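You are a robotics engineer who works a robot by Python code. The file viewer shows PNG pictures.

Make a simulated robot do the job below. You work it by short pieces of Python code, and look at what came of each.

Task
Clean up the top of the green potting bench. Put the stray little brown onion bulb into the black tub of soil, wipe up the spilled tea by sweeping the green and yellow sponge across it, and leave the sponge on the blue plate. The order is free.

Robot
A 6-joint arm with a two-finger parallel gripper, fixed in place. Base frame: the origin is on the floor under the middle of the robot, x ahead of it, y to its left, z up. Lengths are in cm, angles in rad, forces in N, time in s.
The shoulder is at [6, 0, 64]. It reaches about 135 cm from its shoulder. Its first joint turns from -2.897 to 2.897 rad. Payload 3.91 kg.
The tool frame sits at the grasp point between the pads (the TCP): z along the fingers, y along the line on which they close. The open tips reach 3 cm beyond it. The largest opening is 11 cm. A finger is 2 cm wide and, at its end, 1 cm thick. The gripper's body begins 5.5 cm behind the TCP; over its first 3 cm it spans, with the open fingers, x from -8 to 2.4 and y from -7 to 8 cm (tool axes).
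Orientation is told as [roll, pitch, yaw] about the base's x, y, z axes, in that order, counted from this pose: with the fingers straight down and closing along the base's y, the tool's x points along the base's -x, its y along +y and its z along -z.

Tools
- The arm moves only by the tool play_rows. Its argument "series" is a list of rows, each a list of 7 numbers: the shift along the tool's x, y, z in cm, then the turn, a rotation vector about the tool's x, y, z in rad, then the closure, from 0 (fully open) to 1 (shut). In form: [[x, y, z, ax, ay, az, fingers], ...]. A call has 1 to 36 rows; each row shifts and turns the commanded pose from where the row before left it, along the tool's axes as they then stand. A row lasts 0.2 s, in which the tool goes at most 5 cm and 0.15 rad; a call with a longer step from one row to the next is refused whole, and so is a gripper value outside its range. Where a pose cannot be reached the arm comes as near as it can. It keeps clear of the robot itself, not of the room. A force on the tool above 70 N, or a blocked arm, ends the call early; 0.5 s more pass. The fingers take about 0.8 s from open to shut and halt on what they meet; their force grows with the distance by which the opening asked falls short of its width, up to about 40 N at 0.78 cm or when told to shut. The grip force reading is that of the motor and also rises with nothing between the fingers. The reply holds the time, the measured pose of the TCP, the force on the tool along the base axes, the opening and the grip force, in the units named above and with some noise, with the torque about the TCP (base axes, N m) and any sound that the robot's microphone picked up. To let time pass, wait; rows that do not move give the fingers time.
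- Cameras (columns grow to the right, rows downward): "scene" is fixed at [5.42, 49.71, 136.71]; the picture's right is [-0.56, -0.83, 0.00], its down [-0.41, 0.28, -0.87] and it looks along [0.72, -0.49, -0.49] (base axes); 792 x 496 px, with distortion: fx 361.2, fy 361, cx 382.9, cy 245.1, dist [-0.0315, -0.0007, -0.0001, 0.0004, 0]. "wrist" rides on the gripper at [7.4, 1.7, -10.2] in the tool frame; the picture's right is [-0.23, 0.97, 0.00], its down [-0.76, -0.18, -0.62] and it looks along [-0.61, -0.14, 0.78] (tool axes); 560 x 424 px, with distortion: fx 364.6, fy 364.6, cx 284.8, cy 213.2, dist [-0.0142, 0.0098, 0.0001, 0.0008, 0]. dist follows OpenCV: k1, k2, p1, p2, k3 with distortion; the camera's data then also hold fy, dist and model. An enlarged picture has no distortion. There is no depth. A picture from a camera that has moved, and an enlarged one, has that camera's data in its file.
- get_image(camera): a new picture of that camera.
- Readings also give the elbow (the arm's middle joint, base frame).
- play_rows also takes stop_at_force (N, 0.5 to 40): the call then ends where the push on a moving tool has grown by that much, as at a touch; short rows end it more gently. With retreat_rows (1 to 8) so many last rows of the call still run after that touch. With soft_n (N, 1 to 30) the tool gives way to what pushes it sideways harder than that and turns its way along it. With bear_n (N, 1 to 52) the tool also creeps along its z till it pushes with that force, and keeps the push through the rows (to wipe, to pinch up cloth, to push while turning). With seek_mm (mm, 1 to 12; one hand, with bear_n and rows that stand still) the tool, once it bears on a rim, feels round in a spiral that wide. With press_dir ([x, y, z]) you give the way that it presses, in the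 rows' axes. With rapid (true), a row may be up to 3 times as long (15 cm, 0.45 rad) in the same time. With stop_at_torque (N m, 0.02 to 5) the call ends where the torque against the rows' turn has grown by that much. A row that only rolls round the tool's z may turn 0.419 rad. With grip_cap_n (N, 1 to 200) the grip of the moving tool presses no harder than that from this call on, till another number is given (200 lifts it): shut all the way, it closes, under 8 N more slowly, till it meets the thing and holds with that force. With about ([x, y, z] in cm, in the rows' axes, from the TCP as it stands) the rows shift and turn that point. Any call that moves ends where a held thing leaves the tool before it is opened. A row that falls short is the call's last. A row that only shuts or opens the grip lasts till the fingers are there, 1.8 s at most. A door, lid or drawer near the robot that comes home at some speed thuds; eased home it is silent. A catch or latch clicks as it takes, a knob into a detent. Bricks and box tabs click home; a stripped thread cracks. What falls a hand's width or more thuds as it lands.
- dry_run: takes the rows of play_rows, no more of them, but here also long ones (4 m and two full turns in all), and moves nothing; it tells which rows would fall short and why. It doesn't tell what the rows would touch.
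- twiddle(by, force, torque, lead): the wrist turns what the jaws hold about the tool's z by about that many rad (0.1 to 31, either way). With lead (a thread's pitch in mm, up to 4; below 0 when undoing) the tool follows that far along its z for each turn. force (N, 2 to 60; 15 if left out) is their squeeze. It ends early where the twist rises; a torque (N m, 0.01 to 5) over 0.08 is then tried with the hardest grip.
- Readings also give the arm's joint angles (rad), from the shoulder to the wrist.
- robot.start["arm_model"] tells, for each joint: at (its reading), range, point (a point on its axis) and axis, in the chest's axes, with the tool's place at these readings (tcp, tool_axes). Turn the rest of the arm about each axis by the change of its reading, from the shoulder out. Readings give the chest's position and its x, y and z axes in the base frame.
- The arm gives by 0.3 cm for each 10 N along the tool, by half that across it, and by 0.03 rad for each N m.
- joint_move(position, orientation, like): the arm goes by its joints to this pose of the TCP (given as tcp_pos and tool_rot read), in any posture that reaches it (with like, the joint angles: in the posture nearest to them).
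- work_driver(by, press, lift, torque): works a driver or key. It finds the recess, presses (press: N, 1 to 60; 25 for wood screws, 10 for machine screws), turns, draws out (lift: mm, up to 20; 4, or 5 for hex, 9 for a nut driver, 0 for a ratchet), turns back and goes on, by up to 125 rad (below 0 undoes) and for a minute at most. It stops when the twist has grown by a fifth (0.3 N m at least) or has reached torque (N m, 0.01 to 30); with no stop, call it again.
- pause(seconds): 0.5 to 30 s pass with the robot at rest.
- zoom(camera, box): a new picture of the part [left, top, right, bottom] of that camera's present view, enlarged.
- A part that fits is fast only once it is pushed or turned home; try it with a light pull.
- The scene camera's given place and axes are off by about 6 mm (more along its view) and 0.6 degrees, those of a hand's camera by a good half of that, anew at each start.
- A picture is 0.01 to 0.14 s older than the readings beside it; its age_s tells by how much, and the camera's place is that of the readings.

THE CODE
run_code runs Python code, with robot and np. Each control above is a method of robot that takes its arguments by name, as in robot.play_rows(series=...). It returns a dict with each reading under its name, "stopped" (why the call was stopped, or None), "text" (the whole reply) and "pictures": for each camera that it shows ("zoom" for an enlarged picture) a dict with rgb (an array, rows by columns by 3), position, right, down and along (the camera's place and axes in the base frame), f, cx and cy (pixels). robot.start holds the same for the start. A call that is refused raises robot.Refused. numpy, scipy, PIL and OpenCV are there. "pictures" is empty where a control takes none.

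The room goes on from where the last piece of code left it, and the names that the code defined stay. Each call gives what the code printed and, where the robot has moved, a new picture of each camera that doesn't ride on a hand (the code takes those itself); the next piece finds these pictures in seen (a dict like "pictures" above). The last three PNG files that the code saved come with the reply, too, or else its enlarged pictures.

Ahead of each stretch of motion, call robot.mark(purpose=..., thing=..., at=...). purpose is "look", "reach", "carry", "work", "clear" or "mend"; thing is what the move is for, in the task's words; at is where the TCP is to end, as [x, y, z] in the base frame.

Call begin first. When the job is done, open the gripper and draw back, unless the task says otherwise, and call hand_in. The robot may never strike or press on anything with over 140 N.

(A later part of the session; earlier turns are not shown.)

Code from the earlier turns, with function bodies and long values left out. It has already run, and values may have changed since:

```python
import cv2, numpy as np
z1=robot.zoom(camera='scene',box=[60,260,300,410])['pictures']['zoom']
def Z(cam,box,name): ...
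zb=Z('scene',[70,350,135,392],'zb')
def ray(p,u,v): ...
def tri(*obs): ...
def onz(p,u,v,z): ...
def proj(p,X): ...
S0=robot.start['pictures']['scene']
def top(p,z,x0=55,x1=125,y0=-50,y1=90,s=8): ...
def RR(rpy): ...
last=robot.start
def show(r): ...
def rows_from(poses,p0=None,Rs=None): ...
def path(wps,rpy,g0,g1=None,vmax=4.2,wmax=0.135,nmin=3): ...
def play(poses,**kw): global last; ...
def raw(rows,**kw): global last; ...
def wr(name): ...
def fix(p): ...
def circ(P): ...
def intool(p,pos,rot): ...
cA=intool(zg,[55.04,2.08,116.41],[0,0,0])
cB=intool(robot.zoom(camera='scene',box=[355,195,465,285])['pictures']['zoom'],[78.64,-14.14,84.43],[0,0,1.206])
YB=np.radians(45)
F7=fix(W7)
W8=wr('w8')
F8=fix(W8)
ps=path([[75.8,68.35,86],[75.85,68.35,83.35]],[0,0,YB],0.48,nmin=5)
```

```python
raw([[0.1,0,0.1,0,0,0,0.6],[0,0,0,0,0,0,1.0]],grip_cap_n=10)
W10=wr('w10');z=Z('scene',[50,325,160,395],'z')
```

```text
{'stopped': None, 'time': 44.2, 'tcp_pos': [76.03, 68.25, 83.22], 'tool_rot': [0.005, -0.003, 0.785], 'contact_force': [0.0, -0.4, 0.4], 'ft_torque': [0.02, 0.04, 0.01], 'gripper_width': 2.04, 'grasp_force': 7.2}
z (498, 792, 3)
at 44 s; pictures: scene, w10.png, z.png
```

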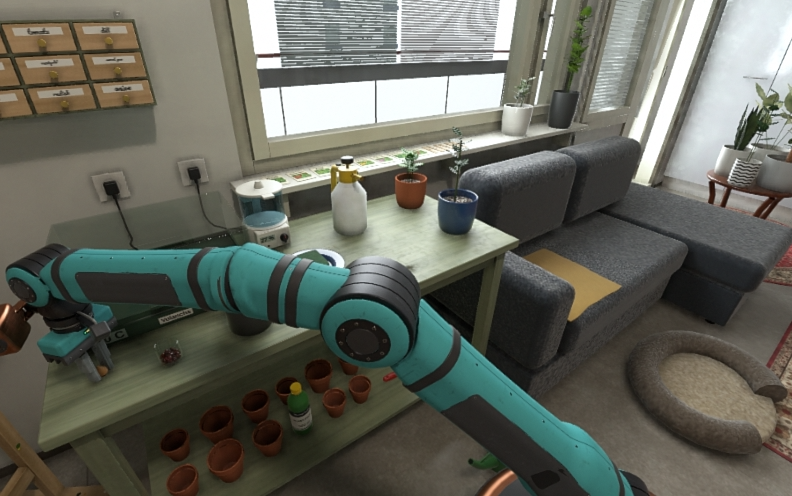

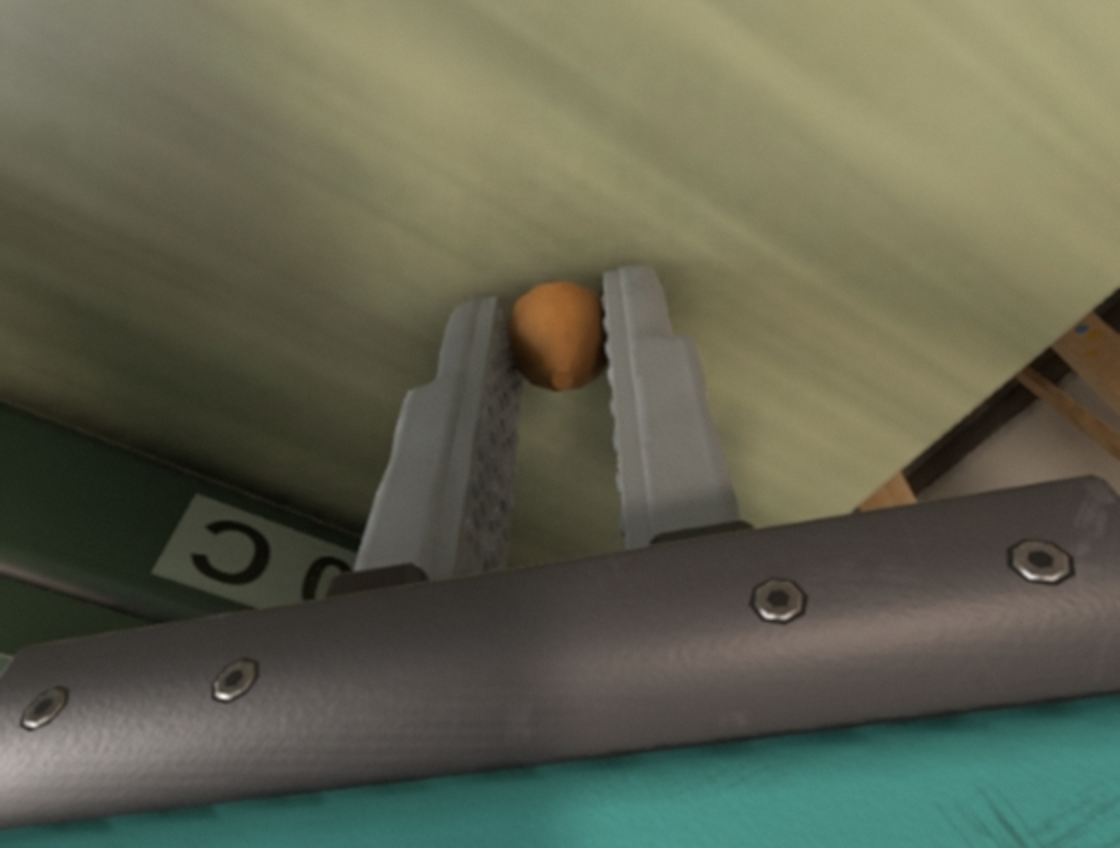

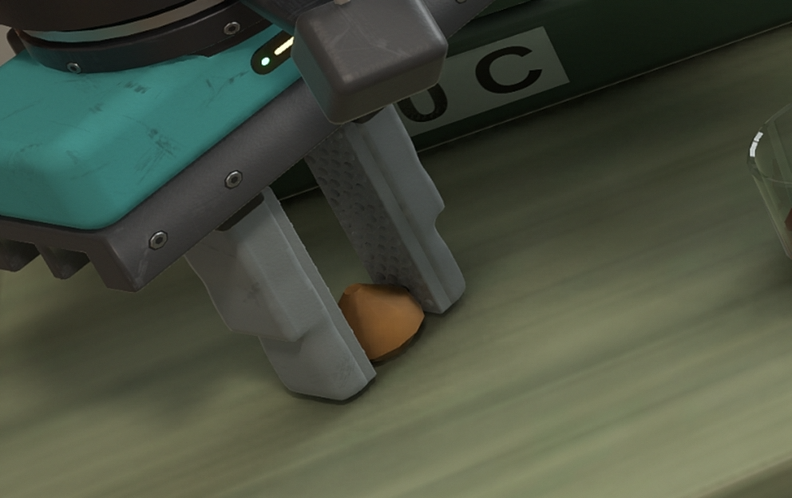

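```python
YT=np.radians(57)
robot.mark(purpose='carry',thing='onion bulb',at=[74.7,39.0,85.3])
ps=path([[75.3,67.8,89.5],[73.8,60,94.8],[74.0,46,95.5],[74.6,39.8,94.2],[74.7,39.0,92]],[0,0,YT],1.0,vmax=3.5)
print(len(ps))
play(ps)
W11=wr('w11');z=Z('scene',[170,210,330,345],'z')
```

```text
14
{'stopped': None, 'time': 47.6, 'tcp_pos': [74.67, 39.04, 92.14], 'tool_rot': [-0.003, 0.0, 0.994], 'contact_force': [-0.6, 0.7, -0.8], 'ft_torque': [0.01, -0.02, 0.02], 'gripper_width': 2.04, 'grasp_force': 6.8}
z (498, 792, 3)
at 48 s; pictures: scene, w11.png, z.png
```

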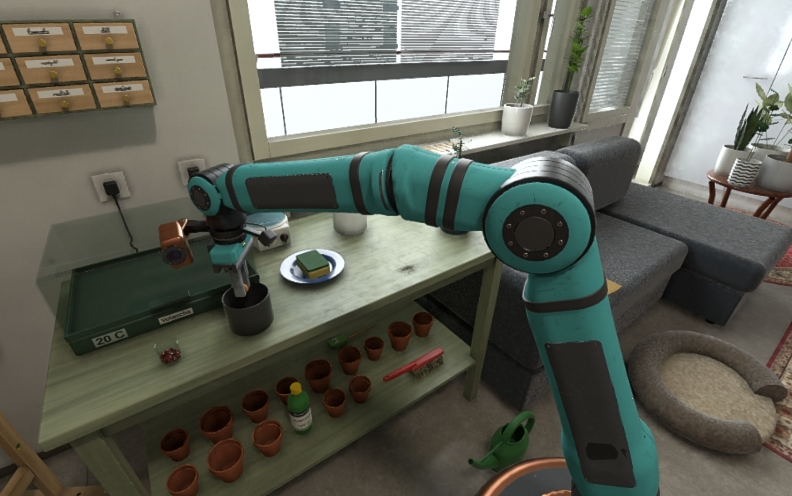

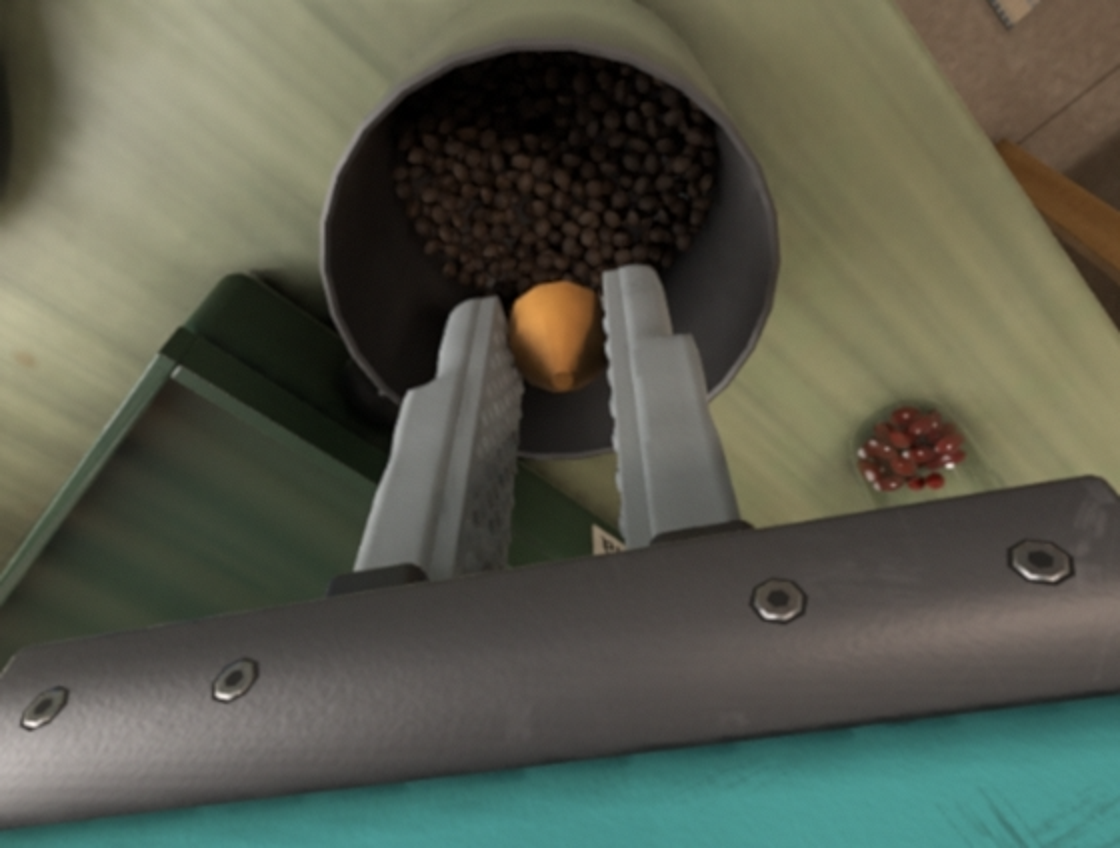

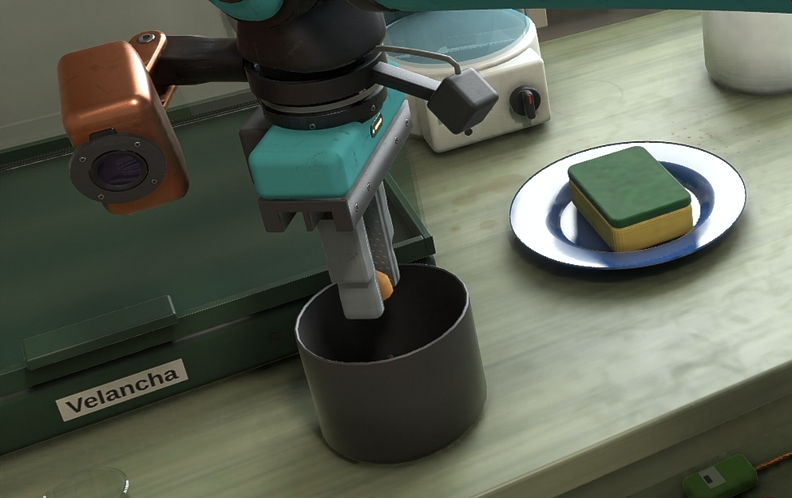

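```python
F11=fix(W11)
print(circ([onz(F11,q[0]/2,q[1]/2,88) for q in [(322,240),(358,135),(450,62),(550,44),(670,80),(755,165),(778,260),(745,355),(560,457),(390,400)]]))
for h in (80.5,81,81.5,82,82.5,83,83.5):
    def patch(p):
        xs=np.arange(73.5,78,.05);ys=np.arange(37.5,41.5,.05);X,Y=np.meshgrid(xs,ys,indexing='ij')
        uv=proj(p,np.stack([X,Y,np.full_like(X,h)],-1).reshape(-1,3)).reshape(2,*X.shape).astype(np.float32)
        g=cv2.remap(p['rgb'][...,0].astype(np.float32),uv[0],uv[1],cv2.INTER_CUBIC);return g-cv2.GaussianBlur(g,(0,0),8)
    a,b=patch(F7),patch(F11);m=cv2.matchTemplate(a,b[12:-12,12:-12],cv2.TM_CCOEFF_NORMED);i=np.unravel_index(m.argmax(),m.shape)
    print(h,round(float(m.max()),2),(np.array(i)-12)*.05,circ([onz(F11,q[0]/2,q[1]/2,h) for q in [(395,150),(400,195),(425,250),(455,280),(510,300),(680,250),(712,190),(716,135)]]))
```

```text
(array([74.68, 38.72]), 4.85)
80.5 0.85 [0.05 0.  ] (array([74.68, 38.69]), 4.78)
81 0.8 [0.   0.05] (array([74.54, 38.58]), 4.68)
81.5 0.73 [0.  0.1] (array([74.41, 38.46]), 4.57)
82 0.6 [0.   0.15] (array([74.28, 38.35]), 4.46)
82.5 0.47 [0.  0.2] (array([74.15, 38.24]), 4.35)
83 0.43 [-0.05  0.25] (array([74.01, 38.13]), 4.23)
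83.5 0.4 [-0.05  0.3 ] (array([73.88, 38.02]), 4.12)
at 48 s; pictures: none, as the robot has not moved
```

```python
robot.mark(purpose='carry',thing='onion bulb',at=[74.65,38.8,84.3])
ps=path([[74.65,38.8,84.3]],[0,0,YT],1.0,vmax=1.0)
play(ps,stop_at_force=2.5)
W12=wr('w12');z=Z('scene',[170,210,330,345],'z')
```

```text
{'stopped': None, 'time': 51.4, 'tcp_pos': [74.75, 38.88, 84.35], 'tool_rot': [-0.001, 0.0, 0.994], 'contact_force': [-0.4, 0.0, -0.1], 'ft_torque': [-0.03, 0.01, -0.03], 'gripper_width': 2.04, 'grasp_force': 7.1}
z (498, 792, 3)
at 52 s; pictures: scene, w12.png, z.png
```

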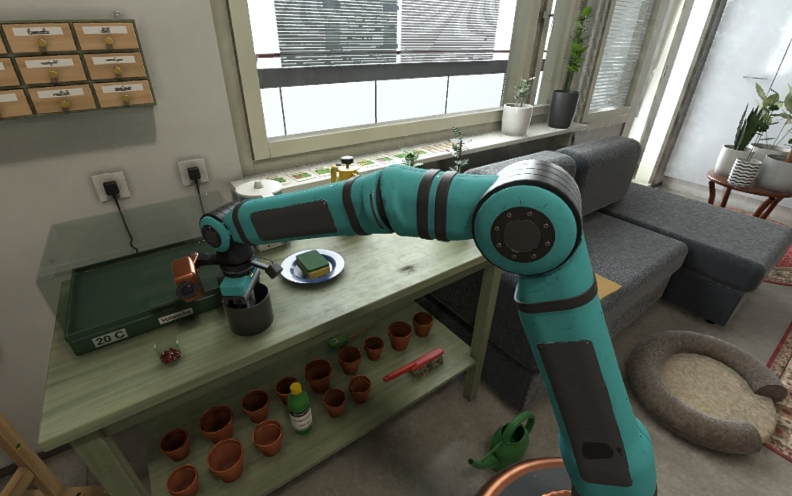

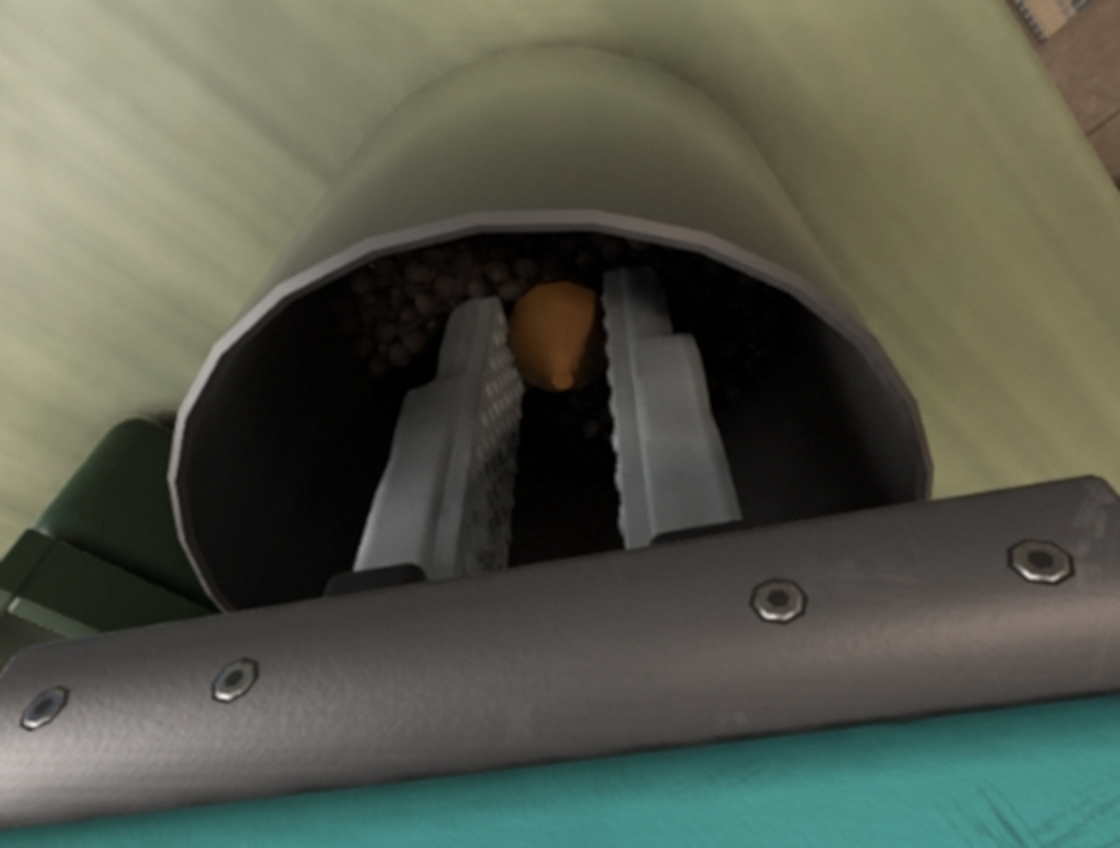

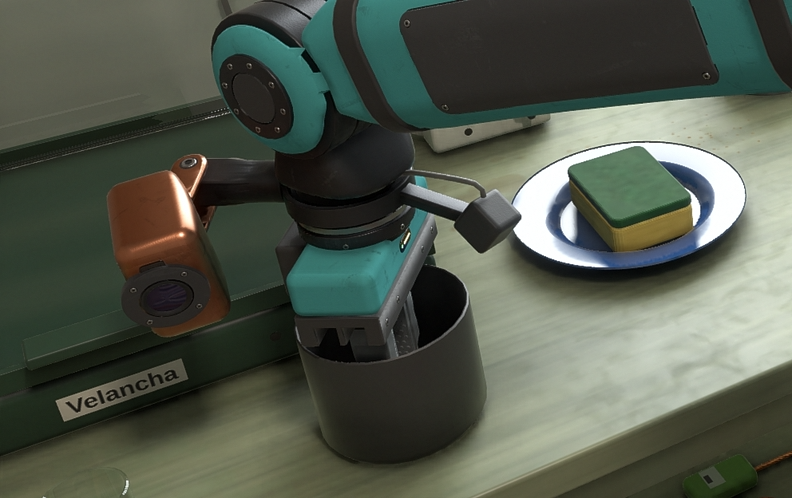

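```python
robot.mark(purpose='clear',thing='onion bulb',at=[70.5,36.5,106])
p0=np.array(last['tcp_pos']);Rn=RR(last['tool_rot'])
ps=path([[74.7,38.85,93],[70.5,36.5,106]],last['tool_rot'],0.66,vmax=3)
k0=next(i for i,q in enumerate(ps) if q[0][2]>95.5);n=len(ps)
out=[(p0,Rn,0.66)]+[(p,R,0.66*(1-np.clip((i-k0+1)/(n-k0),0,1))) for i,(p,R,g) in enumerate(ps)]
play(out);print(last['text'])
W13=wr('w13');za=Z('scene',[345,222,440,282],'za');z=Z('scene',[30,130,530,440],'z')
```

```text
{'stopped': None, 'time': 55.5, 'tcp_pos': [70.51, 36.46, 106.14], 'tool_rot': [0.0, 0.004, 0.995], 'contact_force': [-0.1, -0.1, 0.5], 'ft_torque': [0.01, -0.02, -0.03], 'gripper_width': 10.98, 'grasp_force': 0.1}
time: 55.5
tcp_pos: [70.51, 36.46, 106.14]
tool_rot: [0.0, 0.004, 0.995]
contact_force: [-0.1, -0.1, 0.5]
ft_torque: [0.01, -0.02, -0.03]
gripper_width: 10.98
grasp_force: 0.1
joint angles: [-0.532, 0.264, 0.0, 1.278, -0.01, 1.606, -0.463]
elbow: [22.92, 10.06, 119.78]
joints allow a turn about the tool's z of: [3.491, -2.443]
chest position: [6.19, -0.76, 64.1]
chest axes: [[1.0, 0.0, -0.0038], [0.0, 0.9999, 0.0107], [0.0038, -0.0107, 0.9999]]
za (498, 792, 3)
z (498, 792, 3)
at 55 s; pictures: scene, w13.png, za.png, z.png
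```

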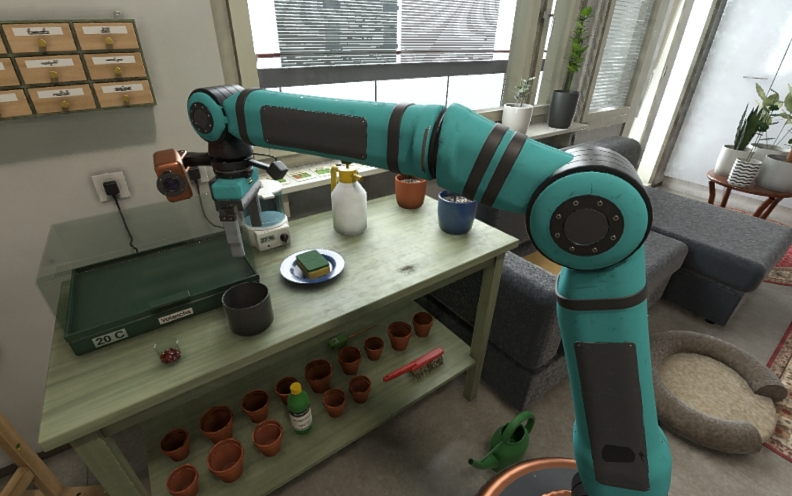

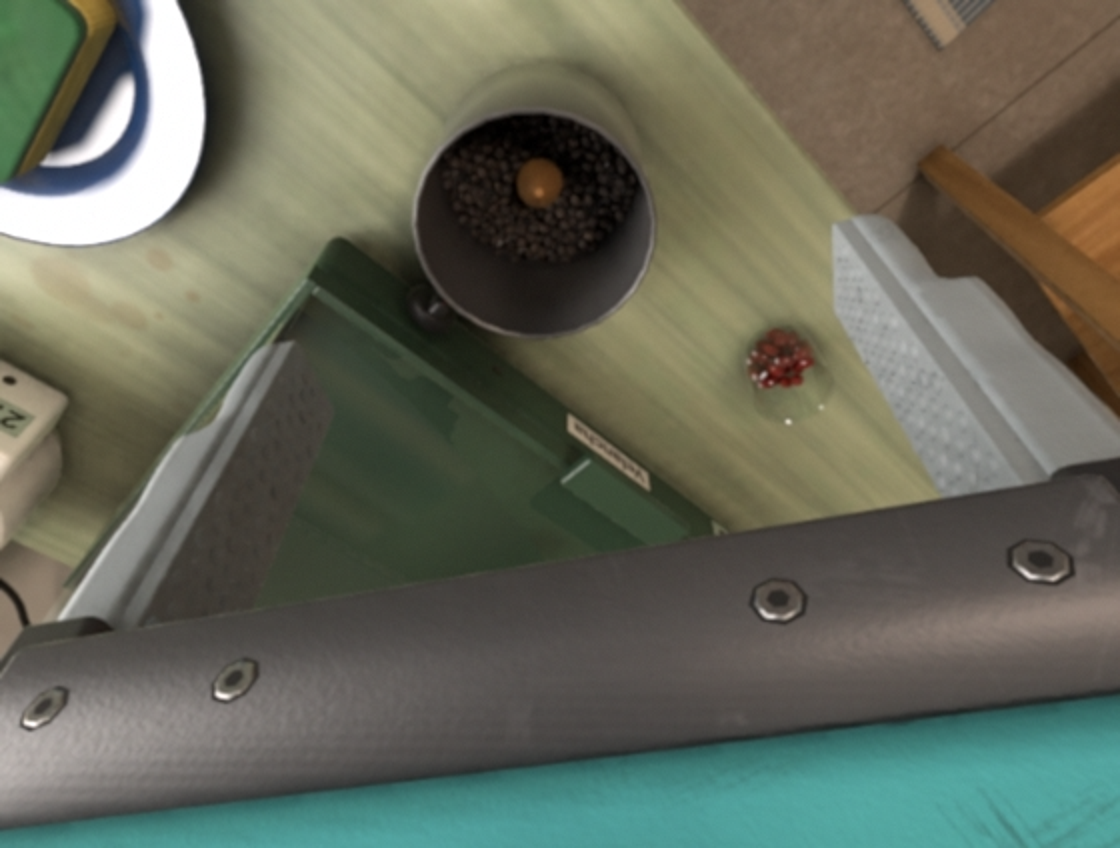

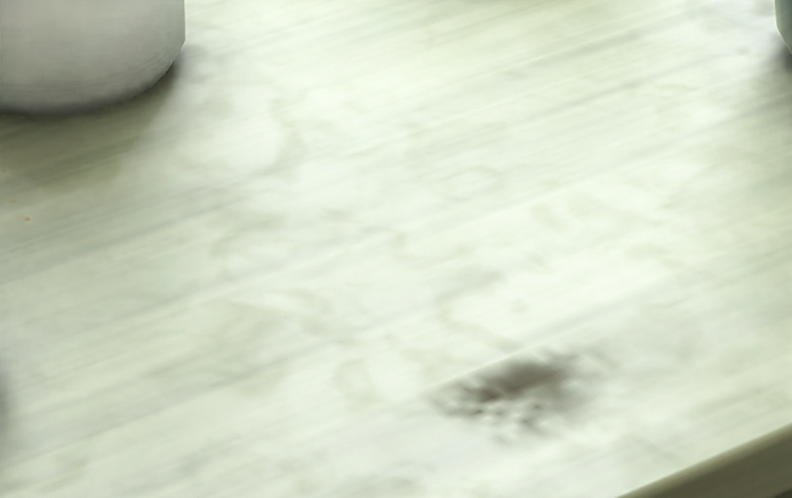

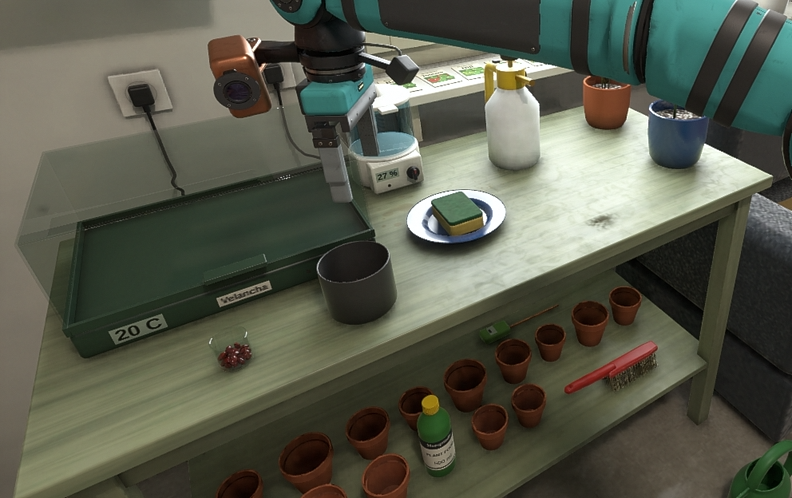

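Request:
hand_in()

```text
Handed in.
```

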